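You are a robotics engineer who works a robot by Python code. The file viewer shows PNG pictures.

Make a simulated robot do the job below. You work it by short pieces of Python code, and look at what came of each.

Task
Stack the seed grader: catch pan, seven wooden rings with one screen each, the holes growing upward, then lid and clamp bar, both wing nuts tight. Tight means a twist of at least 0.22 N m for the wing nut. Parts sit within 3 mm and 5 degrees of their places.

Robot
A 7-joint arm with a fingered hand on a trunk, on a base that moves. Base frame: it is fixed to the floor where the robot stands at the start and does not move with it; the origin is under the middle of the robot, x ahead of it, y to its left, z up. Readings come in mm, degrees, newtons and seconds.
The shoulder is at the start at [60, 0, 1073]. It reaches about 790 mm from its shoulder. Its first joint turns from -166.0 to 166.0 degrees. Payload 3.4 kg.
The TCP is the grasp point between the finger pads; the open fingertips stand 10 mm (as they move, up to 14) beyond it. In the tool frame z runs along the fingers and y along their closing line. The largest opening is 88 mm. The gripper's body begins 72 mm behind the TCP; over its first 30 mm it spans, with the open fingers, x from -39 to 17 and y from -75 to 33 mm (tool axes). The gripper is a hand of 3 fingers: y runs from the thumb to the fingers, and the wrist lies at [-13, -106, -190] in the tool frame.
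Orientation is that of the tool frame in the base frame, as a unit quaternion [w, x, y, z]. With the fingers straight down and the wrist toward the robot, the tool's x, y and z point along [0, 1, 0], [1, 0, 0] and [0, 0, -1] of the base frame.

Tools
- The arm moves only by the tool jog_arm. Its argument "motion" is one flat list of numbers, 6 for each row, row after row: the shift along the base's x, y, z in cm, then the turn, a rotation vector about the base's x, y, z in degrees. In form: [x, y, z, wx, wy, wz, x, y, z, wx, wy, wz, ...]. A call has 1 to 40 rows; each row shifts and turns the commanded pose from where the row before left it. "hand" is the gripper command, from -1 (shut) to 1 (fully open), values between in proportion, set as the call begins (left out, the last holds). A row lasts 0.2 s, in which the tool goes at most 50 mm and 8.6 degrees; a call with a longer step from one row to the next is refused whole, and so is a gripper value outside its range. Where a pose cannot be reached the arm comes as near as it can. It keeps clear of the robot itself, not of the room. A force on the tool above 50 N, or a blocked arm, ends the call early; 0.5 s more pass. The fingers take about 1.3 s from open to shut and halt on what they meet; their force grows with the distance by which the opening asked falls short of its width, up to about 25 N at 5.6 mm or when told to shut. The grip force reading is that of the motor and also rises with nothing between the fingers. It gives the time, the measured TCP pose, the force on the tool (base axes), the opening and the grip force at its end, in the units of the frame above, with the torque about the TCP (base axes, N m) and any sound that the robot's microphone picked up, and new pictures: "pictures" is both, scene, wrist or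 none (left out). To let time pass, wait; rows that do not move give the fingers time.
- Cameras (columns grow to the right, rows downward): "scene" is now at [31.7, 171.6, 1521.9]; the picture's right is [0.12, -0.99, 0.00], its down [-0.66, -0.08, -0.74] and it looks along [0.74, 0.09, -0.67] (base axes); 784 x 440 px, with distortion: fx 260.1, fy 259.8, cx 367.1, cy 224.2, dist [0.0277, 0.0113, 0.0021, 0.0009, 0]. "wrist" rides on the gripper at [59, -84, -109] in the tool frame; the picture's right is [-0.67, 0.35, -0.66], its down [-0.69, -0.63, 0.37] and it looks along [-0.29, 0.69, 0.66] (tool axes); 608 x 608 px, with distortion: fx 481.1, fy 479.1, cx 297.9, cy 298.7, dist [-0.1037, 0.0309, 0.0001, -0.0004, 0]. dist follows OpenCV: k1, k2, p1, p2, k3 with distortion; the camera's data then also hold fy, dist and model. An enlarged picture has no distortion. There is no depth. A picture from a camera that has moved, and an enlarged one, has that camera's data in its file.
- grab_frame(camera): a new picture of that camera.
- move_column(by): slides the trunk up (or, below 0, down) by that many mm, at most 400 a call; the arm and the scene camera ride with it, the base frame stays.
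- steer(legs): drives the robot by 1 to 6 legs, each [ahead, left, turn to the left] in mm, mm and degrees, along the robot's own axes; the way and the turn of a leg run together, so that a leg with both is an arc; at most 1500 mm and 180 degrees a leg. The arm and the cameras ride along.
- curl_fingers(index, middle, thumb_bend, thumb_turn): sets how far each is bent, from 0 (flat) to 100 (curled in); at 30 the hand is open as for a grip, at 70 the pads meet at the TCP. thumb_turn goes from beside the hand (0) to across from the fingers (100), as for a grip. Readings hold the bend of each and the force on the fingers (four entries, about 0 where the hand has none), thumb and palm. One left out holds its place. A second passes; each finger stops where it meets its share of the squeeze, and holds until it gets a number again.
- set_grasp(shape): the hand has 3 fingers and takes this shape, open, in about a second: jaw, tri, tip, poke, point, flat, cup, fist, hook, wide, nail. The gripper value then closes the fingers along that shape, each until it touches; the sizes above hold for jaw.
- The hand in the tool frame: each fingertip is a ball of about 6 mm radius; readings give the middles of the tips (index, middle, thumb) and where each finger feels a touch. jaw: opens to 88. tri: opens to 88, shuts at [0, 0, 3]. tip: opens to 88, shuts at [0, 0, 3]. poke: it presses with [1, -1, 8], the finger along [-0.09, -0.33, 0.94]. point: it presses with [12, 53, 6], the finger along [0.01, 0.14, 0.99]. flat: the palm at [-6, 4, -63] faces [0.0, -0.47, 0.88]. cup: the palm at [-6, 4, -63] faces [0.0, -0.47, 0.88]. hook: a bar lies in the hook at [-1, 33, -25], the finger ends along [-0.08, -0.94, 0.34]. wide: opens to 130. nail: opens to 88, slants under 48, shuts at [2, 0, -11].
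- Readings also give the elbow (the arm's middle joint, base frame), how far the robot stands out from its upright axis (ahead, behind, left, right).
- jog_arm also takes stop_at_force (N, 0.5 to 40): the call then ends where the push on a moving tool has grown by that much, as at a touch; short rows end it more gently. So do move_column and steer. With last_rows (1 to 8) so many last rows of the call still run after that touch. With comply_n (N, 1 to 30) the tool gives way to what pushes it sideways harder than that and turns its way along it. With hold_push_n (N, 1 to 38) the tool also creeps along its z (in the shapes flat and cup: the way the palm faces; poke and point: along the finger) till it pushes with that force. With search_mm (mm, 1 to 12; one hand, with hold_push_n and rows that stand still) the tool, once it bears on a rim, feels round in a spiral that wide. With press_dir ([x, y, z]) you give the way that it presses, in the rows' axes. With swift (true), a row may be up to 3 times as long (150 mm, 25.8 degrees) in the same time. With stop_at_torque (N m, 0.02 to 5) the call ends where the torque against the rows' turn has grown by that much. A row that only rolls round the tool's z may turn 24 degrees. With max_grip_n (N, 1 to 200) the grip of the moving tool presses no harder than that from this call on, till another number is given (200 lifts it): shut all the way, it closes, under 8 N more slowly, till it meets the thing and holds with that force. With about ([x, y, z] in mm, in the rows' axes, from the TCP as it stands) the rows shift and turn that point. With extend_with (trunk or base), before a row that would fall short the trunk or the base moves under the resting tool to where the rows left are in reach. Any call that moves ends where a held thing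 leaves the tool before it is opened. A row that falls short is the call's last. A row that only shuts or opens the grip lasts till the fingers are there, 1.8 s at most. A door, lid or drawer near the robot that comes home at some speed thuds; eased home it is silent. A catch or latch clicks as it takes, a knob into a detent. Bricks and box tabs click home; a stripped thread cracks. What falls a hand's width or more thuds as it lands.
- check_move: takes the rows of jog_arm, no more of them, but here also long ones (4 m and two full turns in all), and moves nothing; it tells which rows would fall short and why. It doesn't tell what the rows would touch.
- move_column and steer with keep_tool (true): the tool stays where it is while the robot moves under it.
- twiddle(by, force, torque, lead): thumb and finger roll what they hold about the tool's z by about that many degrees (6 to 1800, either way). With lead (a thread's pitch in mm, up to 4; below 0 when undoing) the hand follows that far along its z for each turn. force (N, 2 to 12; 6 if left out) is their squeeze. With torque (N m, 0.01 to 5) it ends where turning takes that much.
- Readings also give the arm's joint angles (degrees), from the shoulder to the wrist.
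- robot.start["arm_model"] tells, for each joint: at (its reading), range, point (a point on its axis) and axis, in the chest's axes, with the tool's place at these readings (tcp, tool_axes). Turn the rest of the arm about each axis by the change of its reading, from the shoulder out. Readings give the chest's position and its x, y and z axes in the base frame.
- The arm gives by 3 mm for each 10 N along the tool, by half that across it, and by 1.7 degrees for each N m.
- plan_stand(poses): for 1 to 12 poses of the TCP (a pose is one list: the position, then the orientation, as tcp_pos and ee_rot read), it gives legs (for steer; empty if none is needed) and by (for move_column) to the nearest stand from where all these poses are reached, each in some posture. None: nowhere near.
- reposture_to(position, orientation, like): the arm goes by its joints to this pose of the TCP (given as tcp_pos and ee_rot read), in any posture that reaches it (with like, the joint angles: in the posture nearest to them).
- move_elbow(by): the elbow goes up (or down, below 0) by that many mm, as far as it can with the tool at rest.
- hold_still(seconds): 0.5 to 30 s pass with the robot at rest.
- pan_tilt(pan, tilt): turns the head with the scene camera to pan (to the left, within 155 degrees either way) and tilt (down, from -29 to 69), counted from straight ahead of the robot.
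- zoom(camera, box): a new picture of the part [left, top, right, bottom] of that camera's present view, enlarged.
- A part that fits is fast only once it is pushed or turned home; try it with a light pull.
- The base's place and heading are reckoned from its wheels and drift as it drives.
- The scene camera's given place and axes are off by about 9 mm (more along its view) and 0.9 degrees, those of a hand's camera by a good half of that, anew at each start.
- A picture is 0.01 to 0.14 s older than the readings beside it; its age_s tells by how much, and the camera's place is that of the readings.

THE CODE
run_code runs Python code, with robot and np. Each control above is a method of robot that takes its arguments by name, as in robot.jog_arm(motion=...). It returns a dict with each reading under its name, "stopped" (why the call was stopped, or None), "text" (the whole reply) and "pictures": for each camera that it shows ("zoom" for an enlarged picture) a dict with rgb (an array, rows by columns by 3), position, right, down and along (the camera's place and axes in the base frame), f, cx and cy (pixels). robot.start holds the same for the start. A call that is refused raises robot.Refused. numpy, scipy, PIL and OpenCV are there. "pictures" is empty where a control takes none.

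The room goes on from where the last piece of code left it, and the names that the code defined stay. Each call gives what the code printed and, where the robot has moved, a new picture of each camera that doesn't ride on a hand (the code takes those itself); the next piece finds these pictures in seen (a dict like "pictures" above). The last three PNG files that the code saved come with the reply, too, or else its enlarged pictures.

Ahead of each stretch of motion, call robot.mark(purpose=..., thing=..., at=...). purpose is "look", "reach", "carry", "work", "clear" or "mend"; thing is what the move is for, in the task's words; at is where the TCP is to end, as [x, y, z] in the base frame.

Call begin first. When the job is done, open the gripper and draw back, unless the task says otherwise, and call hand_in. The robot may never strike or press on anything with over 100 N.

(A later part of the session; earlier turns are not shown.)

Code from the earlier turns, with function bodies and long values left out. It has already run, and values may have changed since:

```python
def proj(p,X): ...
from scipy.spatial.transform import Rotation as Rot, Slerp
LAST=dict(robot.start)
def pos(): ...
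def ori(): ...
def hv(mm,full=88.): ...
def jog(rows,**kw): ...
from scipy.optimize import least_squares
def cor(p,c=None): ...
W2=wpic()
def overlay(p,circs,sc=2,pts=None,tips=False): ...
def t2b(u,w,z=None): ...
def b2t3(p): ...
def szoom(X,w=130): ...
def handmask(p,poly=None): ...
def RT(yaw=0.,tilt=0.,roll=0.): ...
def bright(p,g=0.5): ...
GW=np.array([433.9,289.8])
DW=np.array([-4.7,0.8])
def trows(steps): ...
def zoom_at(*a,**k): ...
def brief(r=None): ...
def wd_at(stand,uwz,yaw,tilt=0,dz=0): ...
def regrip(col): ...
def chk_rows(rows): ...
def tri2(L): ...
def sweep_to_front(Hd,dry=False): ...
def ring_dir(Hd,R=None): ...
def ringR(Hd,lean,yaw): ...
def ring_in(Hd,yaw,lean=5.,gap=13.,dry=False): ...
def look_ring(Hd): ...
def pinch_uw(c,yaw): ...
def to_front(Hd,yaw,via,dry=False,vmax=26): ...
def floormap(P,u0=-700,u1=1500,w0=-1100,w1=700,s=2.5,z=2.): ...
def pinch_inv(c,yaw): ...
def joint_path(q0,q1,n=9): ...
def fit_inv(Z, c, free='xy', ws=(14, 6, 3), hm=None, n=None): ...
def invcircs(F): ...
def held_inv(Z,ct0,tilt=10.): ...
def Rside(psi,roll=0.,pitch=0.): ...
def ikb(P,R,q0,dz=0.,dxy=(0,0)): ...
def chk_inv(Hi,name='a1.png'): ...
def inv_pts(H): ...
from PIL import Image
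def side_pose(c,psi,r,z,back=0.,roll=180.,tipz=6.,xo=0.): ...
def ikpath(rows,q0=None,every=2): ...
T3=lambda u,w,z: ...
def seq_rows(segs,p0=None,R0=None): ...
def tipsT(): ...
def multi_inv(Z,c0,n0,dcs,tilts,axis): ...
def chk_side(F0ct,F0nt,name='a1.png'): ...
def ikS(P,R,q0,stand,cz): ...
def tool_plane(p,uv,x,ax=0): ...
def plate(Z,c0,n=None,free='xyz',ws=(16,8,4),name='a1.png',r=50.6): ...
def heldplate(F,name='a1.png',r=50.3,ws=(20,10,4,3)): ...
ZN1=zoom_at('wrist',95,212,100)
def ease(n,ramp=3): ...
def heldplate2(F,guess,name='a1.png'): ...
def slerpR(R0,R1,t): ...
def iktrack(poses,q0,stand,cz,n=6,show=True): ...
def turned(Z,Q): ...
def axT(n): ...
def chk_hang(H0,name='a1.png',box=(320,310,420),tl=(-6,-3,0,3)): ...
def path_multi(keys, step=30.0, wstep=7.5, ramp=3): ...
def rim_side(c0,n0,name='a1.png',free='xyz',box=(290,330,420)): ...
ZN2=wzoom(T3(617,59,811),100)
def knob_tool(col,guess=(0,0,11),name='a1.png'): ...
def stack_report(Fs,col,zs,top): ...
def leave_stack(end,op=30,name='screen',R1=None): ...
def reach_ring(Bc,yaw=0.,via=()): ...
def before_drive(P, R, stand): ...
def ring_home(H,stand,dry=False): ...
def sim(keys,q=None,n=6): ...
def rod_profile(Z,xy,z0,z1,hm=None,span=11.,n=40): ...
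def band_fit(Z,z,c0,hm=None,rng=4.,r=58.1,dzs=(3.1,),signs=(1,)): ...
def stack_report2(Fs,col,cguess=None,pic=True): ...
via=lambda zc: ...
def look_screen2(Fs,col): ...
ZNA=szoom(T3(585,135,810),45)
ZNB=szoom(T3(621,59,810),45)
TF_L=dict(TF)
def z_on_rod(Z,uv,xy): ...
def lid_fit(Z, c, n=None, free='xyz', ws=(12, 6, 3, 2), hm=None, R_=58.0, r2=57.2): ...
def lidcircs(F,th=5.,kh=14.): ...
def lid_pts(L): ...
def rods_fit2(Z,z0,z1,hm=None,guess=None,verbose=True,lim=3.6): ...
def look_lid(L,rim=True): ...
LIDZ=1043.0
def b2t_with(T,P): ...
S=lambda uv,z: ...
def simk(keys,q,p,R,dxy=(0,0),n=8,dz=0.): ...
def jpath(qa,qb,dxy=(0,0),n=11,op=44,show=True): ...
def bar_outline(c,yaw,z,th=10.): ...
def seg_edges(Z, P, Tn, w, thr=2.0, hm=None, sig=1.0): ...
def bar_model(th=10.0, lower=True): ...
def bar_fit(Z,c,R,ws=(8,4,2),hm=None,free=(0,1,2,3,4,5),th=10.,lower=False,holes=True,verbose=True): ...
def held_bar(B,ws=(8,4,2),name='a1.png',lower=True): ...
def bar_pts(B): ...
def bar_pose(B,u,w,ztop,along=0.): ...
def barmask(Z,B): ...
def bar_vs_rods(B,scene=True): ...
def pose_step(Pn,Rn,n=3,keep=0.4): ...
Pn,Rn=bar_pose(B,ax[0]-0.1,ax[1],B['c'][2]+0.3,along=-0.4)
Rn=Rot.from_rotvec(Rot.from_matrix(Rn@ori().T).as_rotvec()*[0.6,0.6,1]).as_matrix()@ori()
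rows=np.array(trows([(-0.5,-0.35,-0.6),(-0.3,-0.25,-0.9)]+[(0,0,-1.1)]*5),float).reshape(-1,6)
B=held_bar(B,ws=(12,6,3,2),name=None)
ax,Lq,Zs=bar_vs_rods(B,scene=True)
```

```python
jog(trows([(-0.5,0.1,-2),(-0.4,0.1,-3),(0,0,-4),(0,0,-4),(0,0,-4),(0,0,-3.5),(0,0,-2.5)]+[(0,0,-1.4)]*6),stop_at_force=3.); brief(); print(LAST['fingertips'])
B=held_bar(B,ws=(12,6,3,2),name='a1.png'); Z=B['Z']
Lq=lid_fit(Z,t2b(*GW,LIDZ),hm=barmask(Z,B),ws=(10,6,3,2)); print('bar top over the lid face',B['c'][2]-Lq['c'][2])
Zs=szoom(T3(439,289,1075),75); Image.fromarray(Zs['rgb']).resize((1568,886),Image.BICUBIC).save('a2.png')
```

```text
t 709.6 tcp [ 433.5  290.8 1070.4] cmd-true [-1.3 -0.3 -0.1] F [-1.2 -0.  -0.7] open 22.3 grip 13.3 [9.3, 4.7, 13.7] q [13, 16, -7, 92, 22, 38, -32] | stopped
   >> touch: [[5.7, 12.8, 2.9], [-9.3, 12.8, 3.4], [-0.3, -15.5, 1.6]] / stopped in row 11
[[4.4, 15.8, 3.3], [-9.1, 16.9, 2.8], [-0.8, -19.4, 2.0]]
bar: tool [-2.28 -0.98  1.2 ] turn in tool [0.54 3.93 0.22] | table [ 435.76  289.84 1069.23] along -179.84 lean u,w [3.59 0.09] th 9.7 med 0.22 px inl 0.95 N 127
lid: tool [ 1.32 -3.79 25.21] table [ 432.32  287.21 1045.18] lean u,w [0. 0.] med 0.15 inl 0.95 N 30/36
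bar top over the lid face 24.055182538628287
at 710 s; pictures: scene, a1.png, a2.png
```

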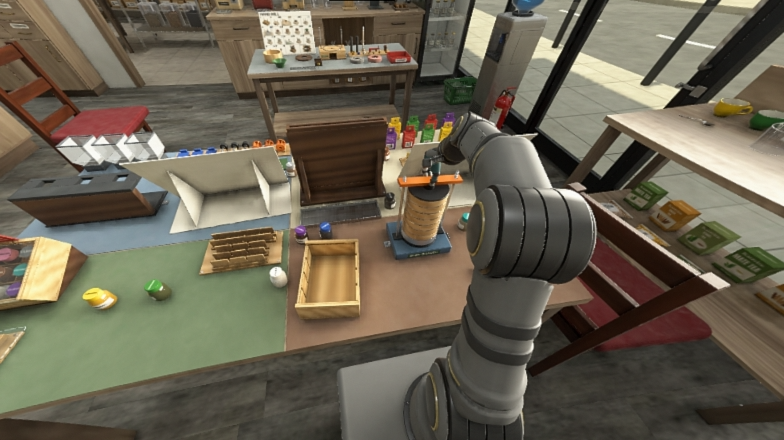

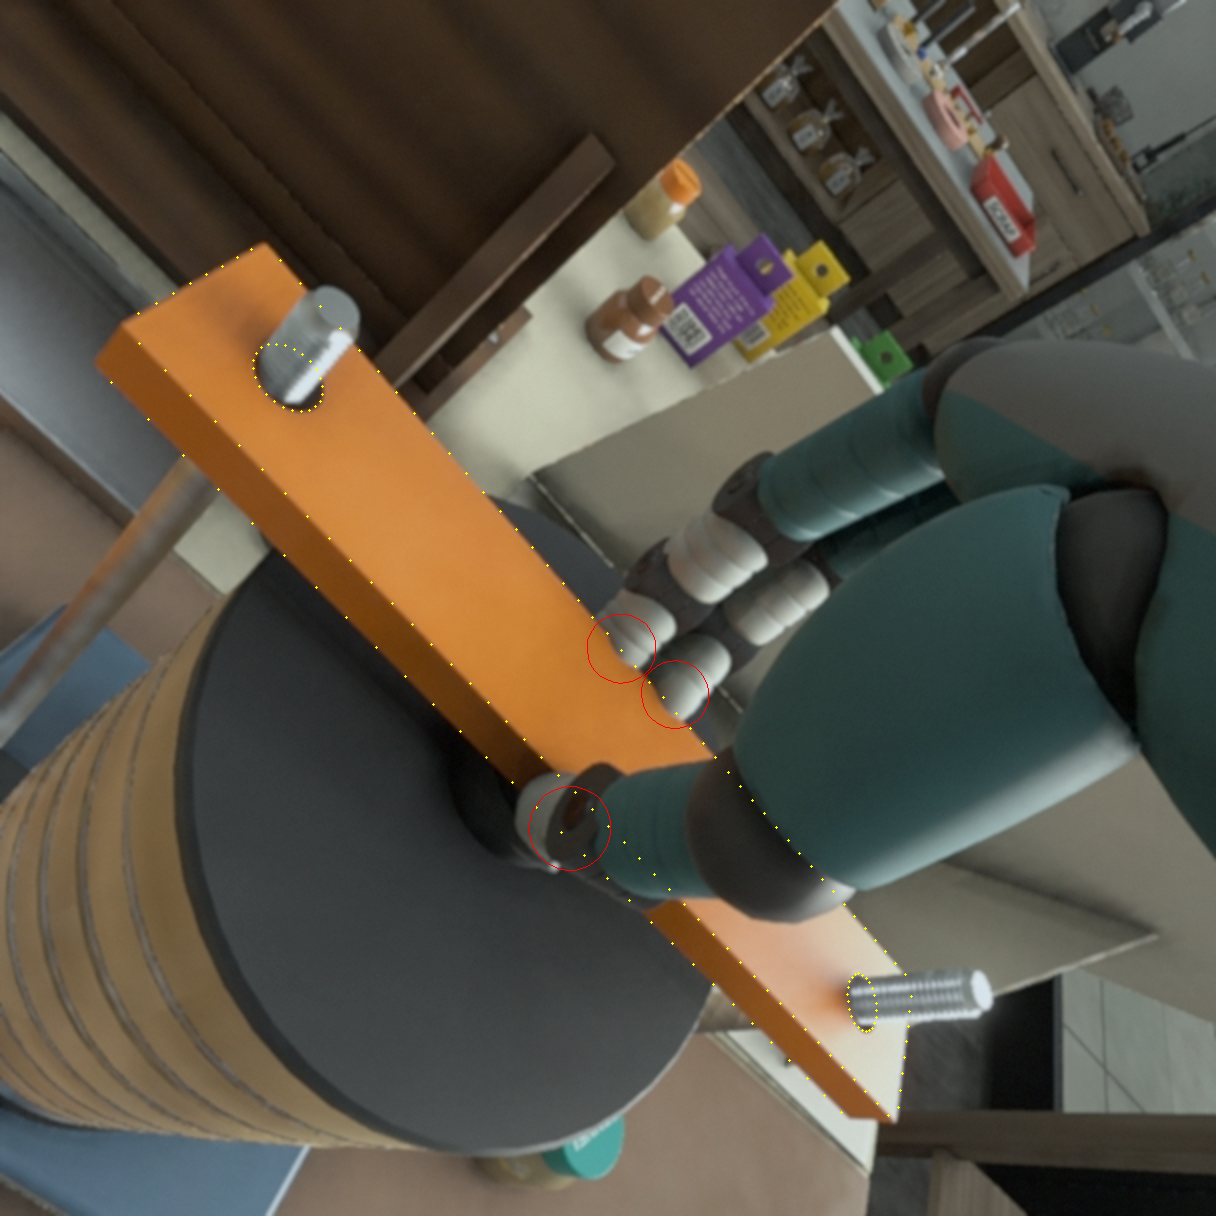

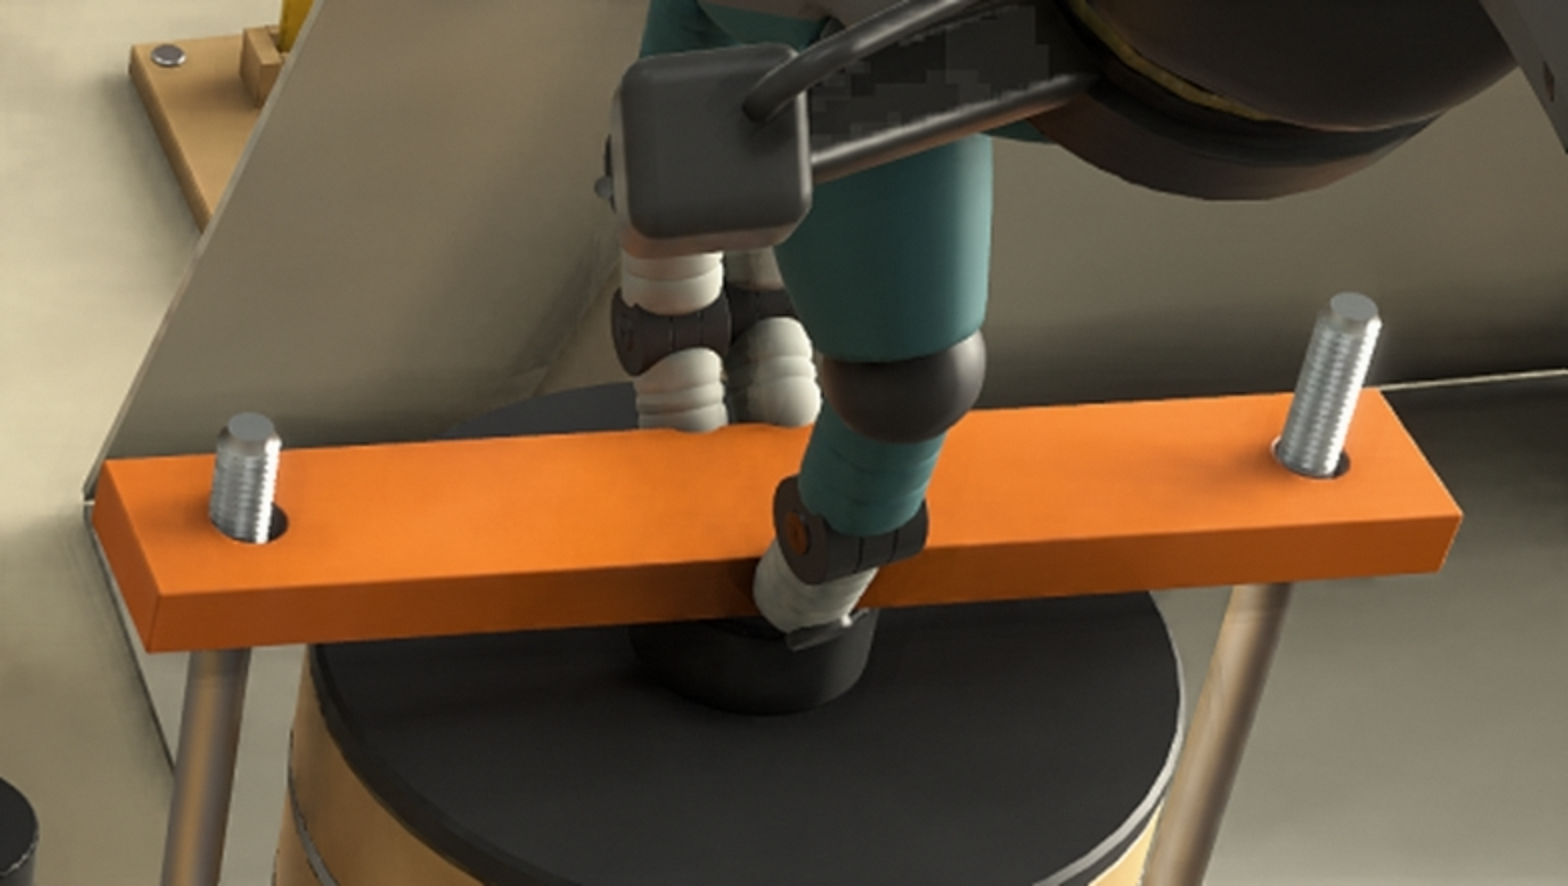

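```python
def crop(Z,f=1): return Image.fromarray(np.asarray(Z['rgb']))
W_=Image.new('RGB',(1568,886)); 
for i,Zq in enumerate([ZNA,ZNB]): W_.paste(crop(Zq),(784*i,0))
Za=szoom(T3(585,135,810),40); Zb_=szoom(T3(621,59,810),40)
for i,Zq in enumerate([Za,Zb_]): W_.paste(crop(Zq),(784*i,443))
W_.save('a1.png')
print(ZN1['cam'],ZN1['rgb'].shape,ZN2['cam'],ZN2['rgb'].shape)
W2=Image.new('RGB',(1568,784)); W2.paste(crop(ZN1),(0,0)); W2.paste(crop(ZN2),(784,0)); W2.save('a2.png')
```

```text
Traceback (most recent call last):
  File "code334", line 7, in <module>
    print(ZN1['cam'],ZN1['rgb'].shape,ZN2['cam'],ZN2['rgb'].shape)
                                      ~~~^^^^^^^
TypeError: 'NoneType' object is not subscriptable
at 710 s; pictures: a1.png
```

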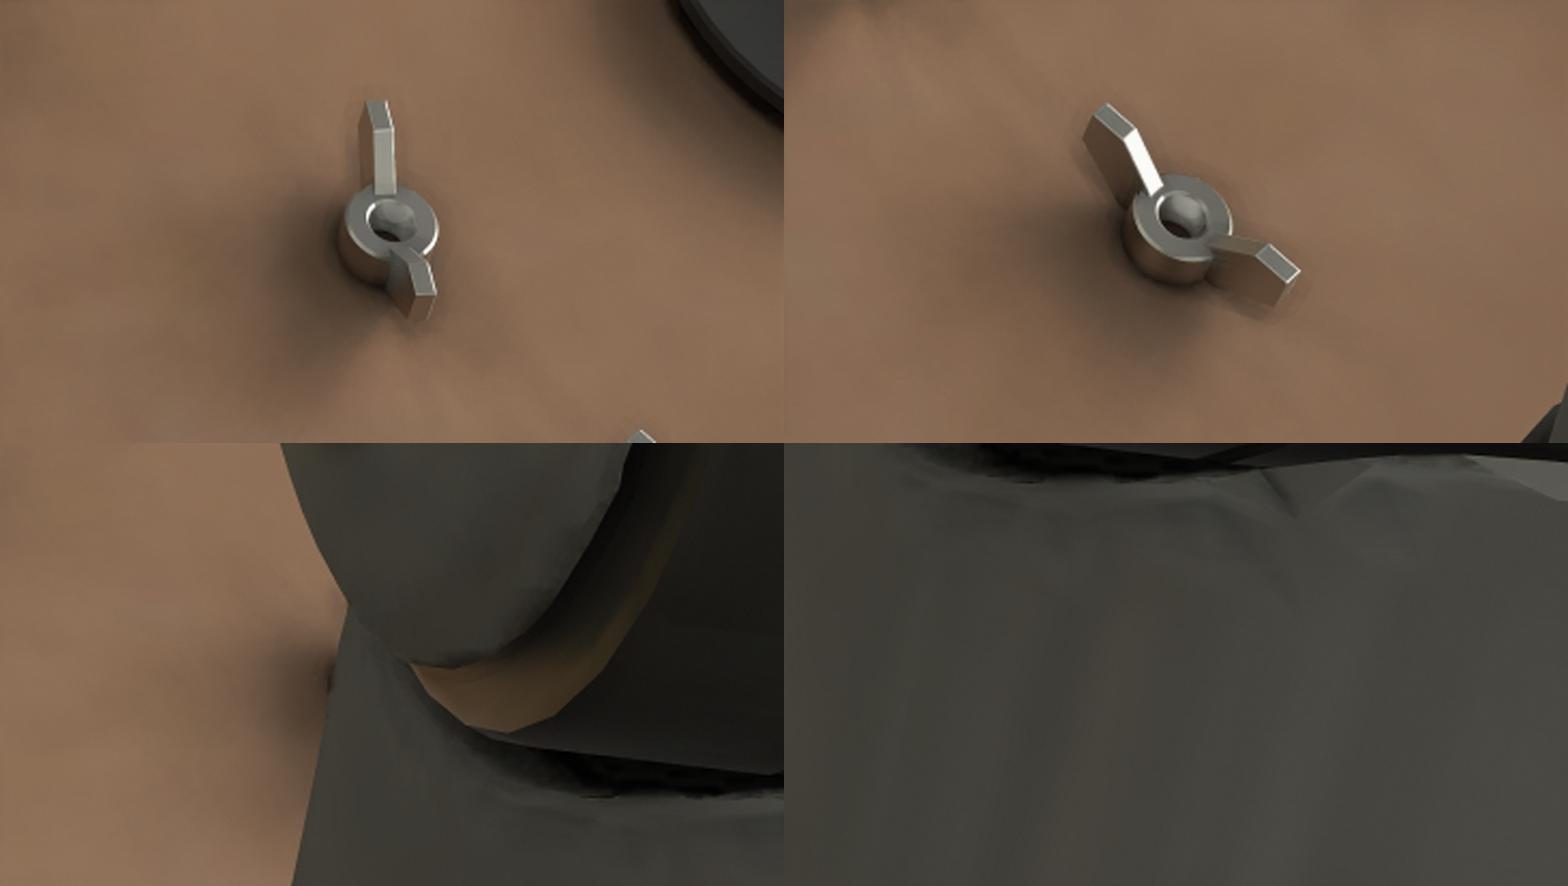

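```python
W_=Image.new('RGB',(1560,900))
W_.paste(crop(ZNA).crop((270,60,530,360)).resize((780,900),Image.BICUBIC),(0,0)); W_.paste(crop(ZNB).crop((270,60,530,360)).resize((780,900),Image.BICUBIC),(780,0)); W_.save('a1.png')
print(ZN1['cam'],ZN1['rgb'].shape); crop(ZN1).resize((1216,1216),Image.BICUBIC).save('a2.png')
```

```text
wrist (608, 608, 3)
at 710 s; pictures: a1.png, a2.png
```

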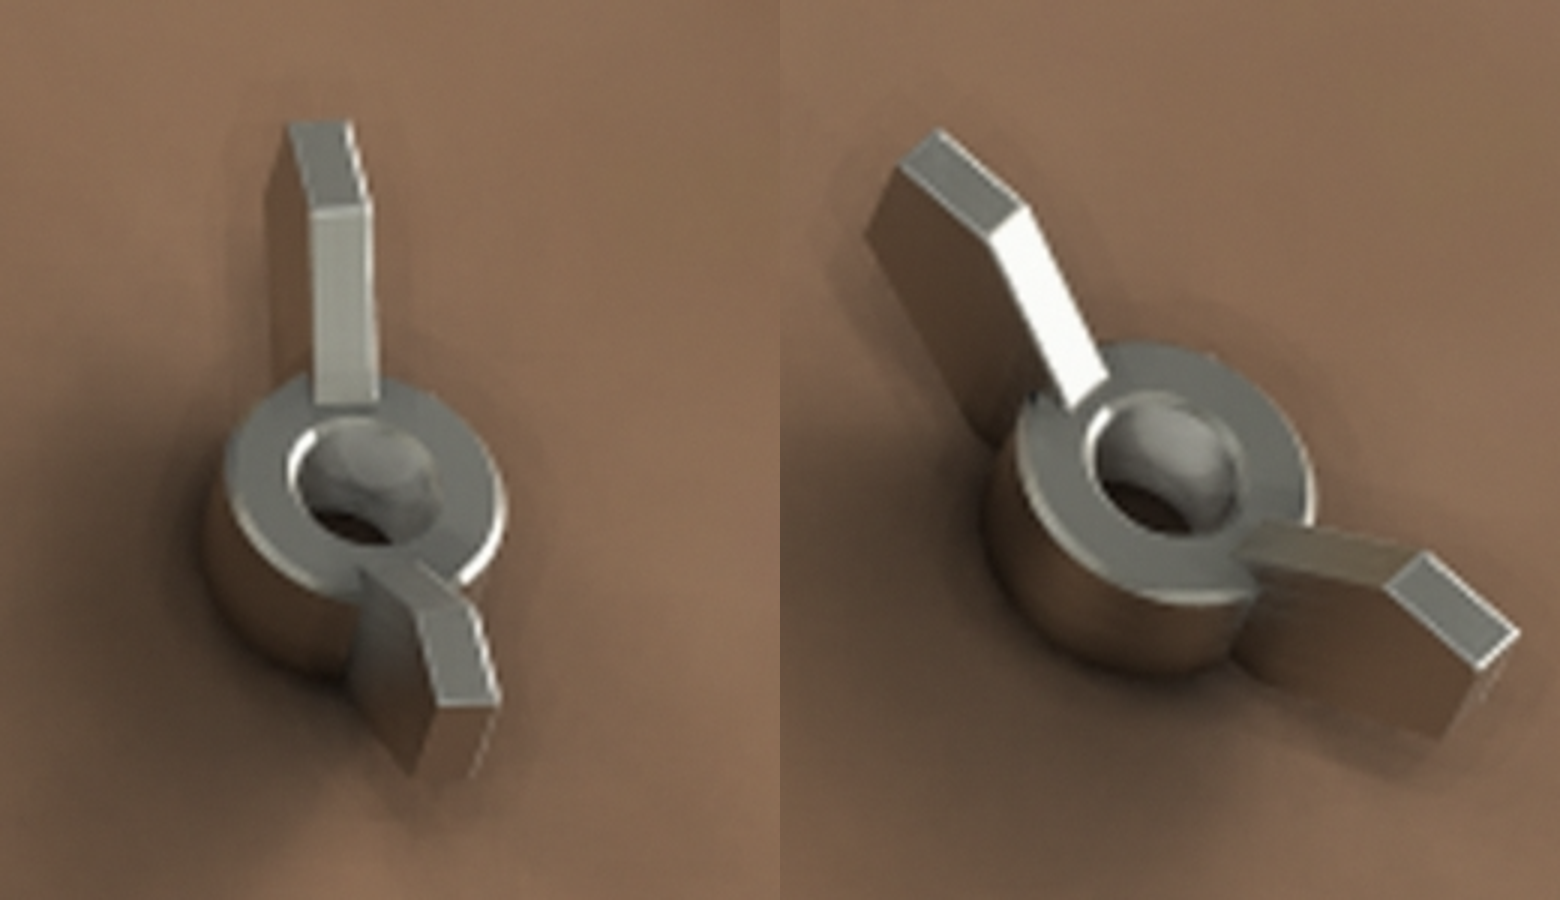

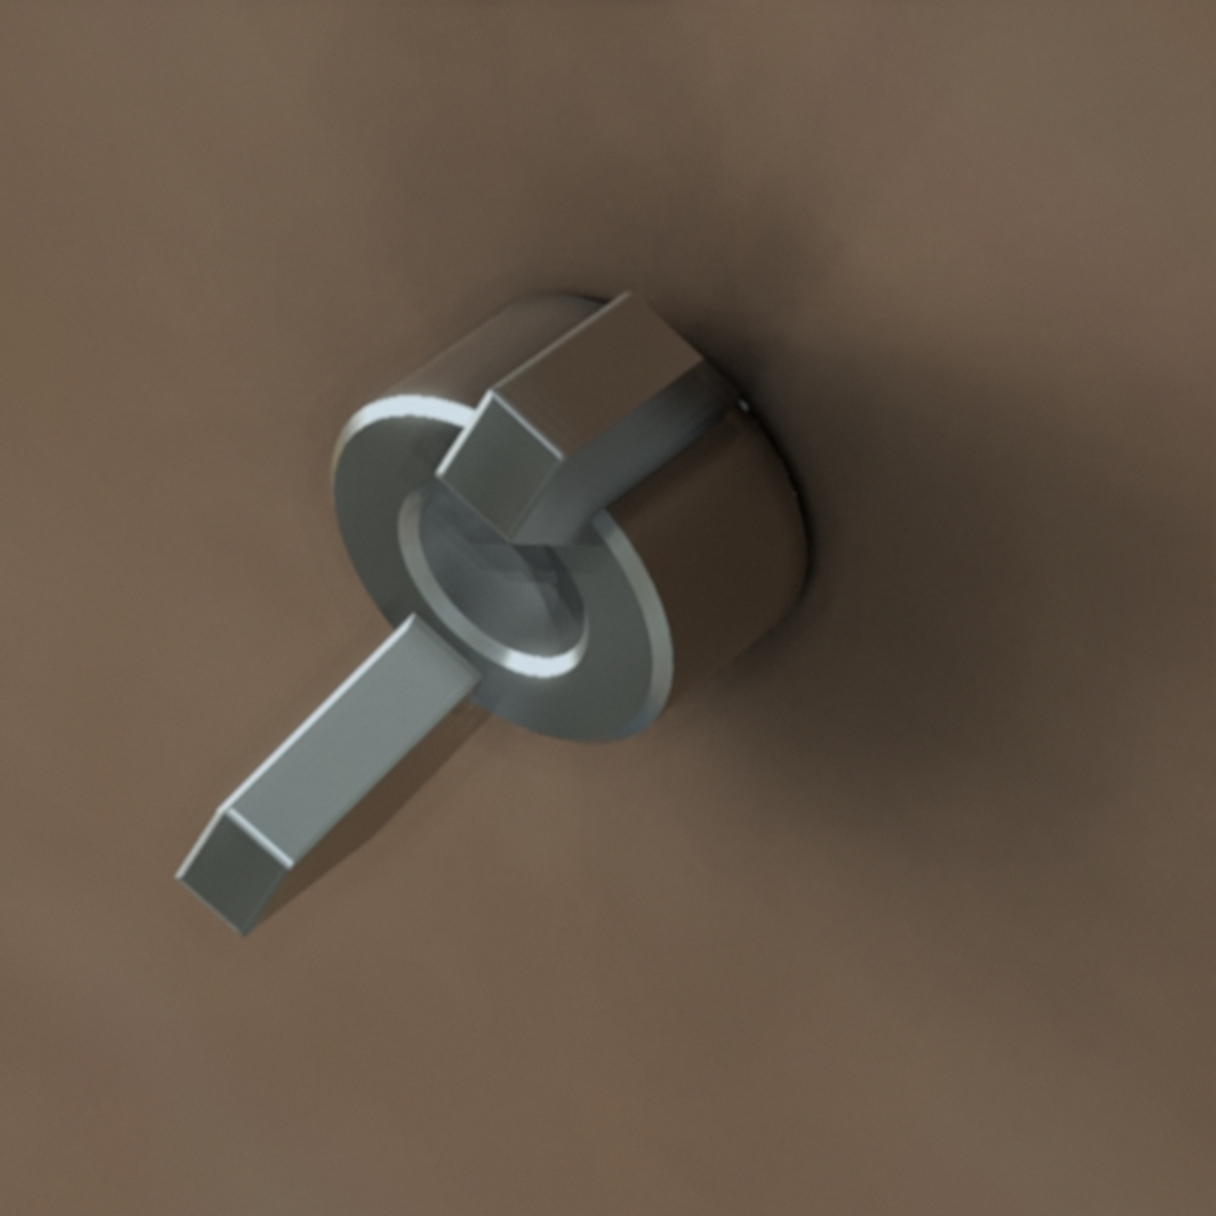

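```python
def nut_key(g):
    Hh,t,r0,r1,r2,Ht,Hl=g; K={'c':(0,0,Hh)}
    for s,sn in ((1,'f'),(-1,'n')):
        for b,bn in ((1,'l'),(-1,'r')):
            K[sn+'o'+bn]=(s*r2,b*t/2,Ht); K[sn+'i'+bn]=(s*r1,b*t/2,Ht); K[sn+'r'+bn]=(s*r0,b*t/2,Hh); K[sn+'l'+bn]=(s*r2,b*t/2,Hl)
    return K
oa={'fol':(290,123),'for':(351,120),'fil':(313,211),'fir':(370,204),'frl':(315,404),'frr':(378,402),'fll':(264,198),'nil':(414,612),'nir':(470,602),'nol':(439,706),'nor':(499,702),'nll':(411,776),'nlr':(470,775),'nrl':(360,566),'c':(365,482)}
ob={'fol':(899,166),'for':(940,130),'fil':(988,238),'fir':(1028,205),'frl':(1072,408),'frr':(1107,376),'fll':(864,236),'nil':(1386,588),'nir':(1425,552),'nol':(1479,668),'nor':(1519,633),'nll':(1440,740),'nrl':(1232,555),'nrr':(1266,521),'c':(1165,467)}
def Tw(T,u,w,z): return np.r_[T['o'][:2]+u*T['U']+w*T['W'],z]
def nutP(T,x,P):
    a=np.radians(x[2]); A=np.array([-np.sin(a),np.cos(a)]); Bv=np.array([-A[1],A[0]]); return np.array([Tw(T,*(x[:2]+p[0]*A+p[1]*Bv),800.5+p[2]) for p in P])
def f(x):
    g=np.r_[10.,x[6:]]; K=nut_key(g); r=[]
    for Zq,o,xx,dx in ((ZNA,oa,x[:3],0),(ZNB,ob,x[3:6],780)):
        uv=proj(cor(Zq),nutP(TF_L,xx,[K[k] for k in o])); ob_=np.array([((v[0]-dx+.5)/3+270-.5,(v[1]+.5)/3+60-.5) for v in o.values()]); r.append((uv-ob_).ravel())
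    return np.concatenate(r)
s=least_squares(f,[585,135,0,621,59,40,4,5,14,22,20,12],loss='soft_l1'); print(s.x.round(2),np.abs(s.fun).mean())
NG=np.r_[10.,s.x[6:]]; NUT=[s.x[:3]+[*DW,0],s.x[3:6]+[*DW,0]]; print(NUT)
ims=[]
for Zq,xx in ((ZNA,s.x[:3]),(ZNB,s.x[3:6])):
    c0=Tw(TF_L,*xx[:2],800.5); im=overlay(Zq,[(c0,9.),(c0+[0,0,10],9.),(c0+[0,0,10],4.3)],pts=proj(cor(Zq),nutP(TF_L,xx,list(nut_key(NG).values())))); ims.append(im.crop((540,120,1060,720)).resize((780,900),Image.BICUBIC))
W_=Image.new('RGB',(1560,900)); W_.paste(ims[0],(0,0)); W_.paste(ims[1],(780,0)); W_.save('a1.png')
```

```text
[585.53 134.79  -6.71 621.77  58.98  29.81   3.8    6.17  15.06  21.89
  19.1   10.07] 0.47718635780621216
[array([580.83, 135.59,  -6.71]), array([617.07,  59.78,  29.81])]
at 710 s; pictures: a1.png
```

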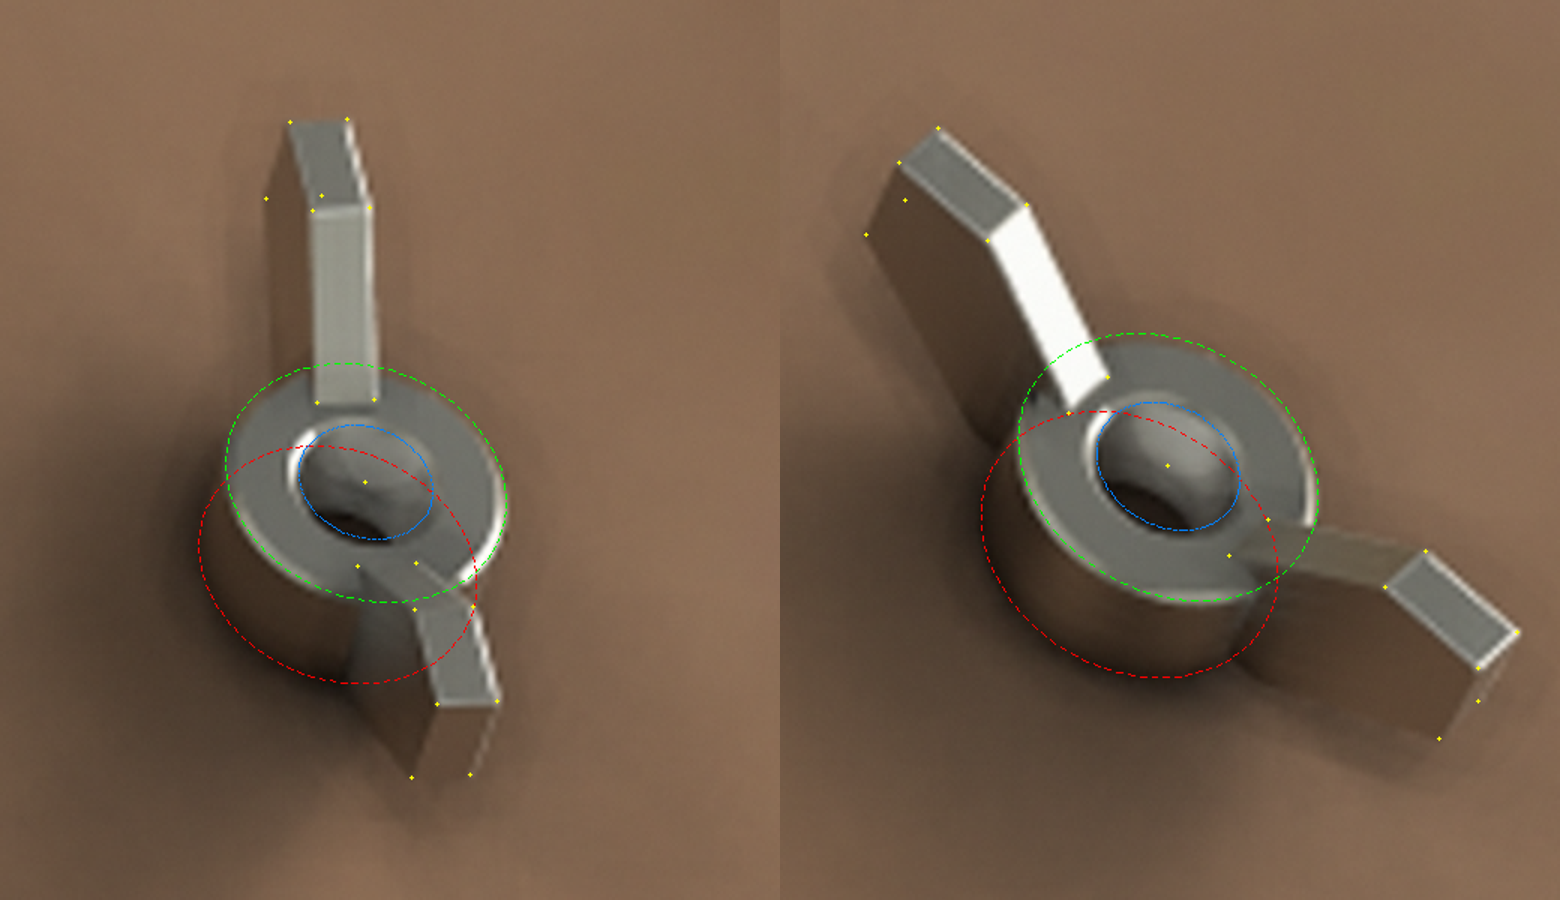

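```python
q0=np.array(LAST['joint angles']); print(q0, LAST['trunk travel left (down, up)'], LAST["joints allow a turn about the tool's z of"] if "joints allow a turn about the tool's z of" in LAST else [k for k in LAST])
for yw in (-96.7,83.3):
    print('pick yaw',yw)
    simk([(T3(434,200,1088),RT(0)),(T3(570,140,930),RT(yw*0.8)),(T3(581,136,811),RT(yw)),(T3(570,140,950),RT(yw)),(T3(530,220,1120),RT(40)),(T3(508,290,1100),RT(50)),(T3(508,290,1100),RT(-20)),(T3(508,290,1100),RT(-100))],q0,pos(),ori())
print('left rod')
simk([(T3(434,200,1088),RT(0)),(T3(617,60,811),RT(-60)),(T3(560,100,1000),RT(-40)),(T3(400,200,1120),RT(40)),(T3(360,290,1100),RT(80)),(T3(360,290,1100),RT(0)),(T3(360,290,1100),RT(-100))],q0,pos(),ori())
```

```text
[ 13.2  15.7  -6.8  92.   21.5  38.3 -32.2] [-552.0, 38.0] [120.0, -80.0]
pick yaw -96.7
   [ 434.  200. 1088.] [15, -3, -8, 111, 21, 40, -36] err 0.0 margin 36 min|q6| 38
   [570. 140. 930.] [17, 16, -11, 120, -55, 31, 96] err 0.0 margin 23 min|q6| 22
   [581. 136. 811.] [-8, 49, -38, 111, -24, 22, 101] err 0.0 margin 27 min|q6| 22
   [570. 140. 950.] [-25, 30, -57, 112, -16, 39, 83] err 0.0 margin 34 min|q6| 23
   [ 530.  220. 1120.] [28, 27, -18, 68, 45, 84, -88] err 0.0 margin 29 min|q6| 23
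   [ 508.  290. 1100.] [42, 48, 24, 39, 19, 86, -77] err 0.0 margin 28 min|q6| 82
   [ 508.  290. 1100.] [29, 18, 7, 83, -1, 42, -3] err 0.0 margin 37 min|q6| 42
   [ 508.  290. 1100.] [-2, 43, -25, 48, -20, 88, 84] err 0.0 margin 27 min|q6| 42
pick yaw 83.3
   [ 434.  200. 1088.] [15, -3, -8, 111, 21, 40, -36] err 0.0 margin 36 min|q6| 38
   [570. 140. 930.] [61, 41, 17, 82, 24, 75, -122] err 0.0 margin 35 min|q6| 42
   [581. 136. 811.] [78, 76, 54, 69, -24, 77, -116] err 0.0 margin 37 min|q6| 72
   [570. 140. 950.] [80, 60, 61, 72, -15, 87, -110] err 0.0 margin 27 min|q6| 78
   [ 530.  220. 1120.] [75, 37, 59, 68, 3, 75, -67] err 0.0 margin 29 min|q6| 74
   [ 508.  290. 1100.] [51, 53, 50, 39, -3, 85, -70] err 0.0 margin 29 min|q6| 75
   [ 508.  290. 1100.] [46, 20, 29, 83, -13, 43, 5] err 0.0 margin 39 min|q6| 42
   [ 508.  290. 1100.] [5, 42, -11, 48, -30, 89, 87] err 0.0 margin 25 min|q6| 43
left rod
   [ 434.  200. 1088.] [15, -3, -8, 111, 21, 40, -36] err 0.0 margin 36 min|q6| 38
   [617.  60. 811.] [59, 31, 11, 130, 33, -22, -25] err 0.0 margin 12 min|q6| 0
   [ 560.  100. 1000.] [-61, 19, -109, 130, 50, 26, -43] err 0.0 margin 12 min|q6| 2
   [ 400.  200. 1120.] [-35, 12, -68, 96, 49, 73, -84] err 0.0 margin 18 min|q6| 36
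   [ 360.  290. 1100.] [24, 43, 15, 45, 27, 94, -91] err 0.0 margin 21 min|q6| 76
   [ 360.  290. 1100.] [16, 11, 9, 92, 5, 40, -11] err 0.0 margin 31 min|q6| 40
   [ 360.  290. 1100.] [-21, 43, -30, 50, -17, 97, 96] err 0.0 margin 18 min|q6| 40
at 710 s; pictures: none, as the robot has not moved
```

```python
p=b2t3(pos())
robot.mark(purpose='clear',thing='clamp bar',at=[float(x) for x in T3(p[0],p[1],1090)])
jog(trows([(-0.5,0,0),(-0.3,0,0),(0,0,0)]),hand=hv(44,130)); brief()
Z=zoom_at('wrist',303,303,604); B=bar_fit(Z,T3(434.5,290,1067.5),RT(0),ws=(16,8,4,2),hm=handmask(Z),lower=True,th=9.7); B['Z']=Z
overlay(bright(Z,.8),[],pts=B['model'],tips=True).save('a1.png')
Lq=lid_fit(Z,t2b(*GW,LIDZ),hm=barmask(Z,B),ws=(6,3,2)); print('bar top over the lid face',B['c'][2]-Lq['c'][2])
Zs=szoom(T3(439,289,1075),75); Image.fromarray(Zs['rgb']).resize((1568,886),Image.BICUBIC).save('a2.png')
```

```text
t 711.6 tcp [ 431.6  292.  1070.3] cmd-true [-0.1 -1.4  0. ] F [-0.5 -0.9 -1.3] open 42.9 grip 0.2 [0.0, 0.0, 0.0] q [13, 16, -7, 92, 21, 38, -32] 
bar: tool [-3.77 -1.72  1.67] turn in tool [0.81 4.13 0.24] | table [ 435.36  290.33 1068.66] along -179.96 lean u,w [3.72 0.42] th 9.7 med 0.22 px inl 0.96 N 136
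lid: tool [-2.3  -1.87 27.53] table [ 434.08  290.35 1042.79] lean u,w [0. 0.] med 0.10 inl 0.99 N 35/42
bar top over the lid face 25.874975456439188
at 712 s; pictures: scene, a1.png, a2.png
```

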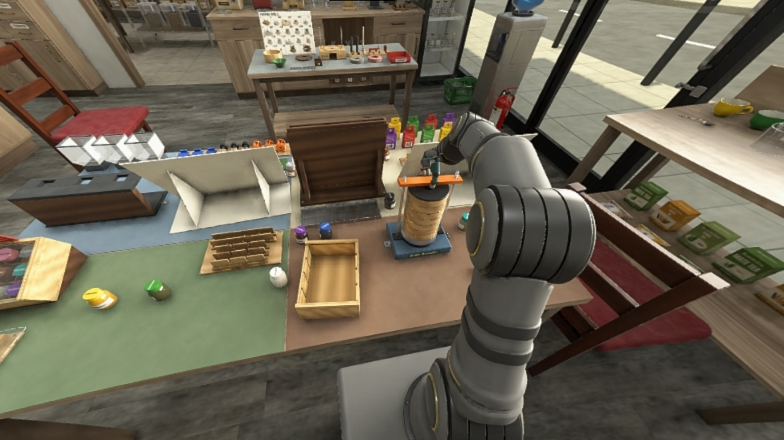

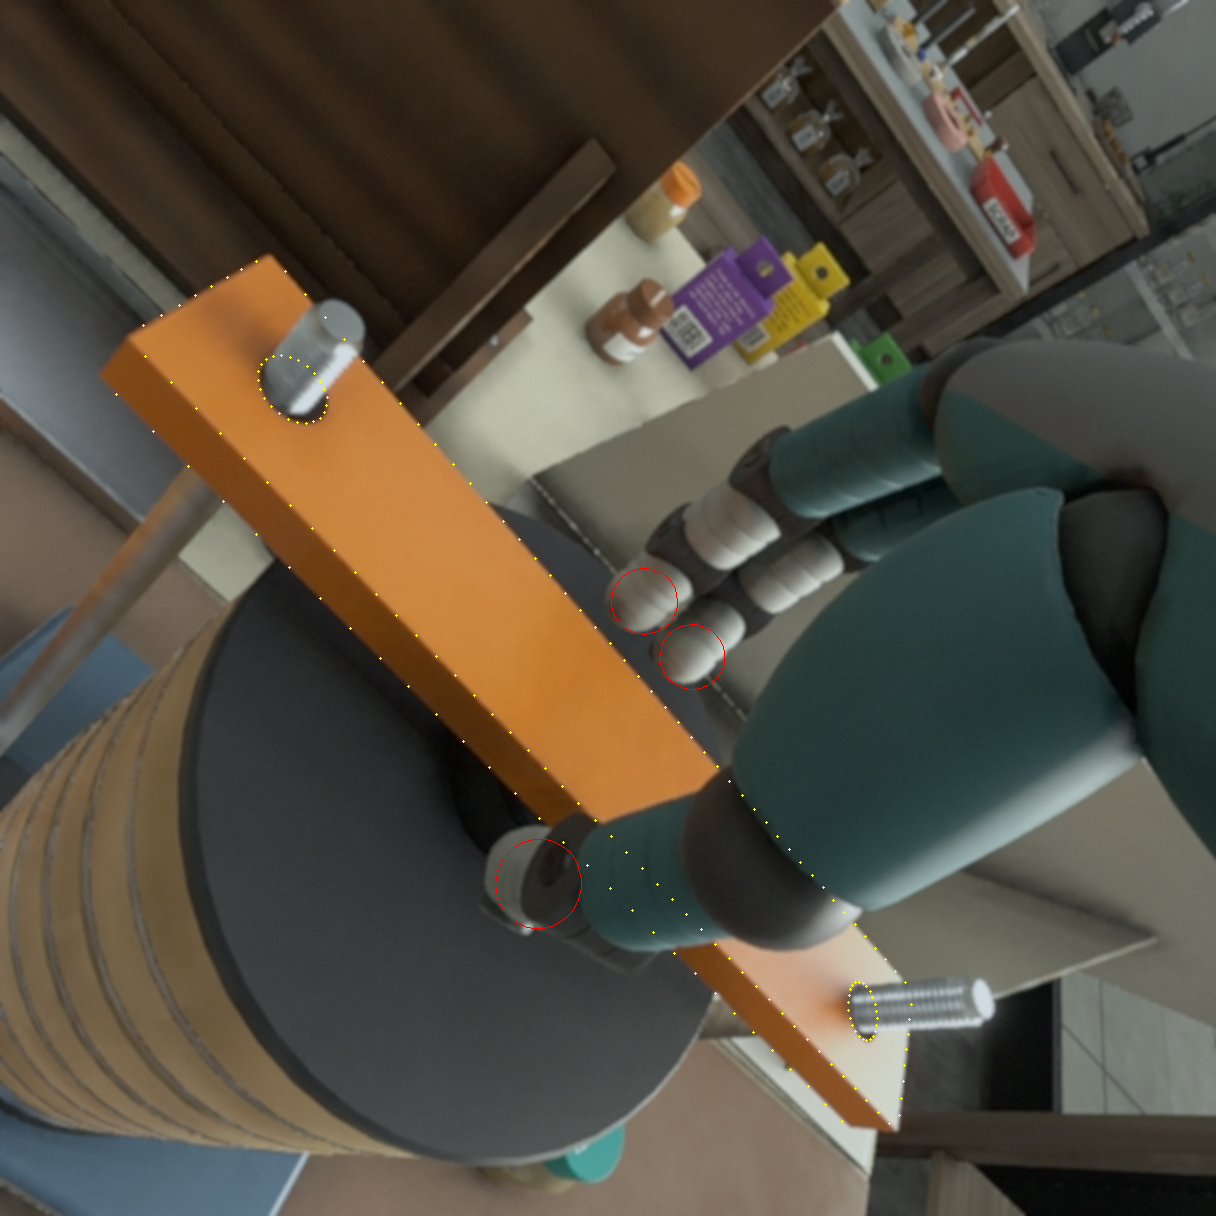

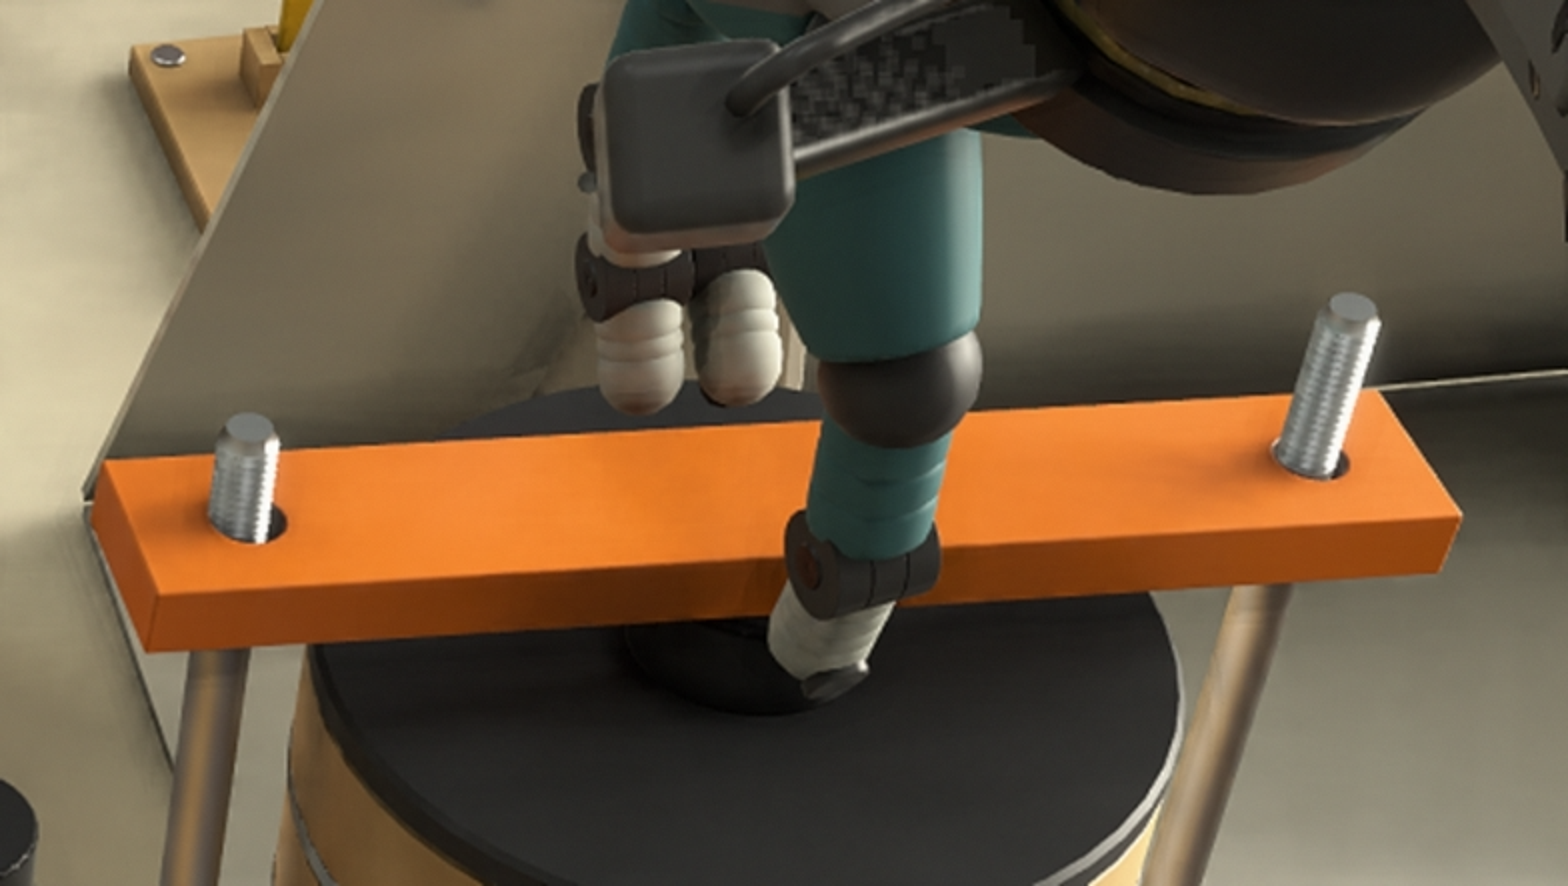

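```python
robot.mark(purpose='mend',thing='clamp bar',at=[float(x) for x in T3(430,291,1068)])
jog(trows([(0,-0.3,-0.2),(0,0,0),(0,0,0)]),hand=-1,max_grip_n=9); brief()
jog(trows([(-0.6,0,0),(-0.6,0,-0.3),(-0.5,0,-0.5)]),stop_at_force=4.); brief()
B=held_bar(B,ws=(12,6,3,2),name=None)
jog([[0]*6]*2,hand=hv(44,130)); brief()
Z=zoom_at('wrist',303,303,604); B=bar_fit(Z,T3(434.5,290,1067.5),RT(0),ws=(16,8,4,2),hm=handmask(Z),lower=True,th=9.7); B['Z']=Z
overlay(bright(Z,.8),[],pts=B['model'],tips=True).save('a1.png')
Lq=lid_fit(Z,t2b(*GW,LIDZ),hm=barmask(Z,B),ws=(6,3,2)); print('bar top over the lid face',B['c'][2]-Lq['c'][2])
Zs=szoom(T3(439,289,1075),75); Image.fromarray(Zs['rgb']).resize((1568,886),Image.BICUBIC).save('a2.png')
```

```text
t 713.4 tcp [ 431.2  290.1 1069.6] cmd-true [0.2 0.2 0.6] F [-0.4  0.2 -0.3] open 21.6 grip 9.1 [5.7, 3.8, 8.9] q [13, 16, -7, 92, 21, 38, -32] 
   >> mean force: [-0.32, 0.07, 0.22] / touch: [[5.1, 13.1, 2.9], [-8.3, 12.6, 3.5], [0.2, -15.5, 2.9]]
t 714.3 tcp [ 430.5  291.2 1069.3] cmd-true [-0.8 -0.9  0.1] F [1.3 0.9 0.3] open 21.2 grip 9.5 [5.6, 3.9, 9.0] q [13, 16, -7, 92, 21, 38, -32] 
   >> touch: [[5.0, 12.9, 3.2], [-8.9, 13.2, 3.7], [-0.2, -14.6, 3.4]]
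bar: tool [-3.23 -1.32  0.75] turn in tool [1.07 0.51 0.31] | table [ 433.71  289.88 1068.52] along 179.95 lean u,w [0.11 0.48] th 9.7 med 0.19 px inl 0.98 N 125
t 715.8 tcp [ 430.1  291.1 1068.9] cmd-true [-0.3 -0.7  0.4] F [ 0.4 -0.8  0. ] open 42.9 grip 0.1 [0.0, 0.0, 0.0] q [13, 16, -7, 92, 21, 38, -32] 
   >> mean force: [0.03, 0.17, 0.34]
bar: tool [-3.59 -1.21  0.46] turn in tool [0.91 0.32 0.37] | table [ 433.65  289.89 1068.49] along 179.92 lean u,w [-0.02  0.39] th 9.7 med 0.20 px inl 0.98 N 130
lid: tool [-3.3  -1.09 25.6 ] table [ 433.51  290.24 1043.35] lean u,w [0. 0.] med 0.11 inl 0.99 N 38/42
bar top over the lid face 25.139213404307384
at 716 s; pictures: scene, a1.png, a2.png
```

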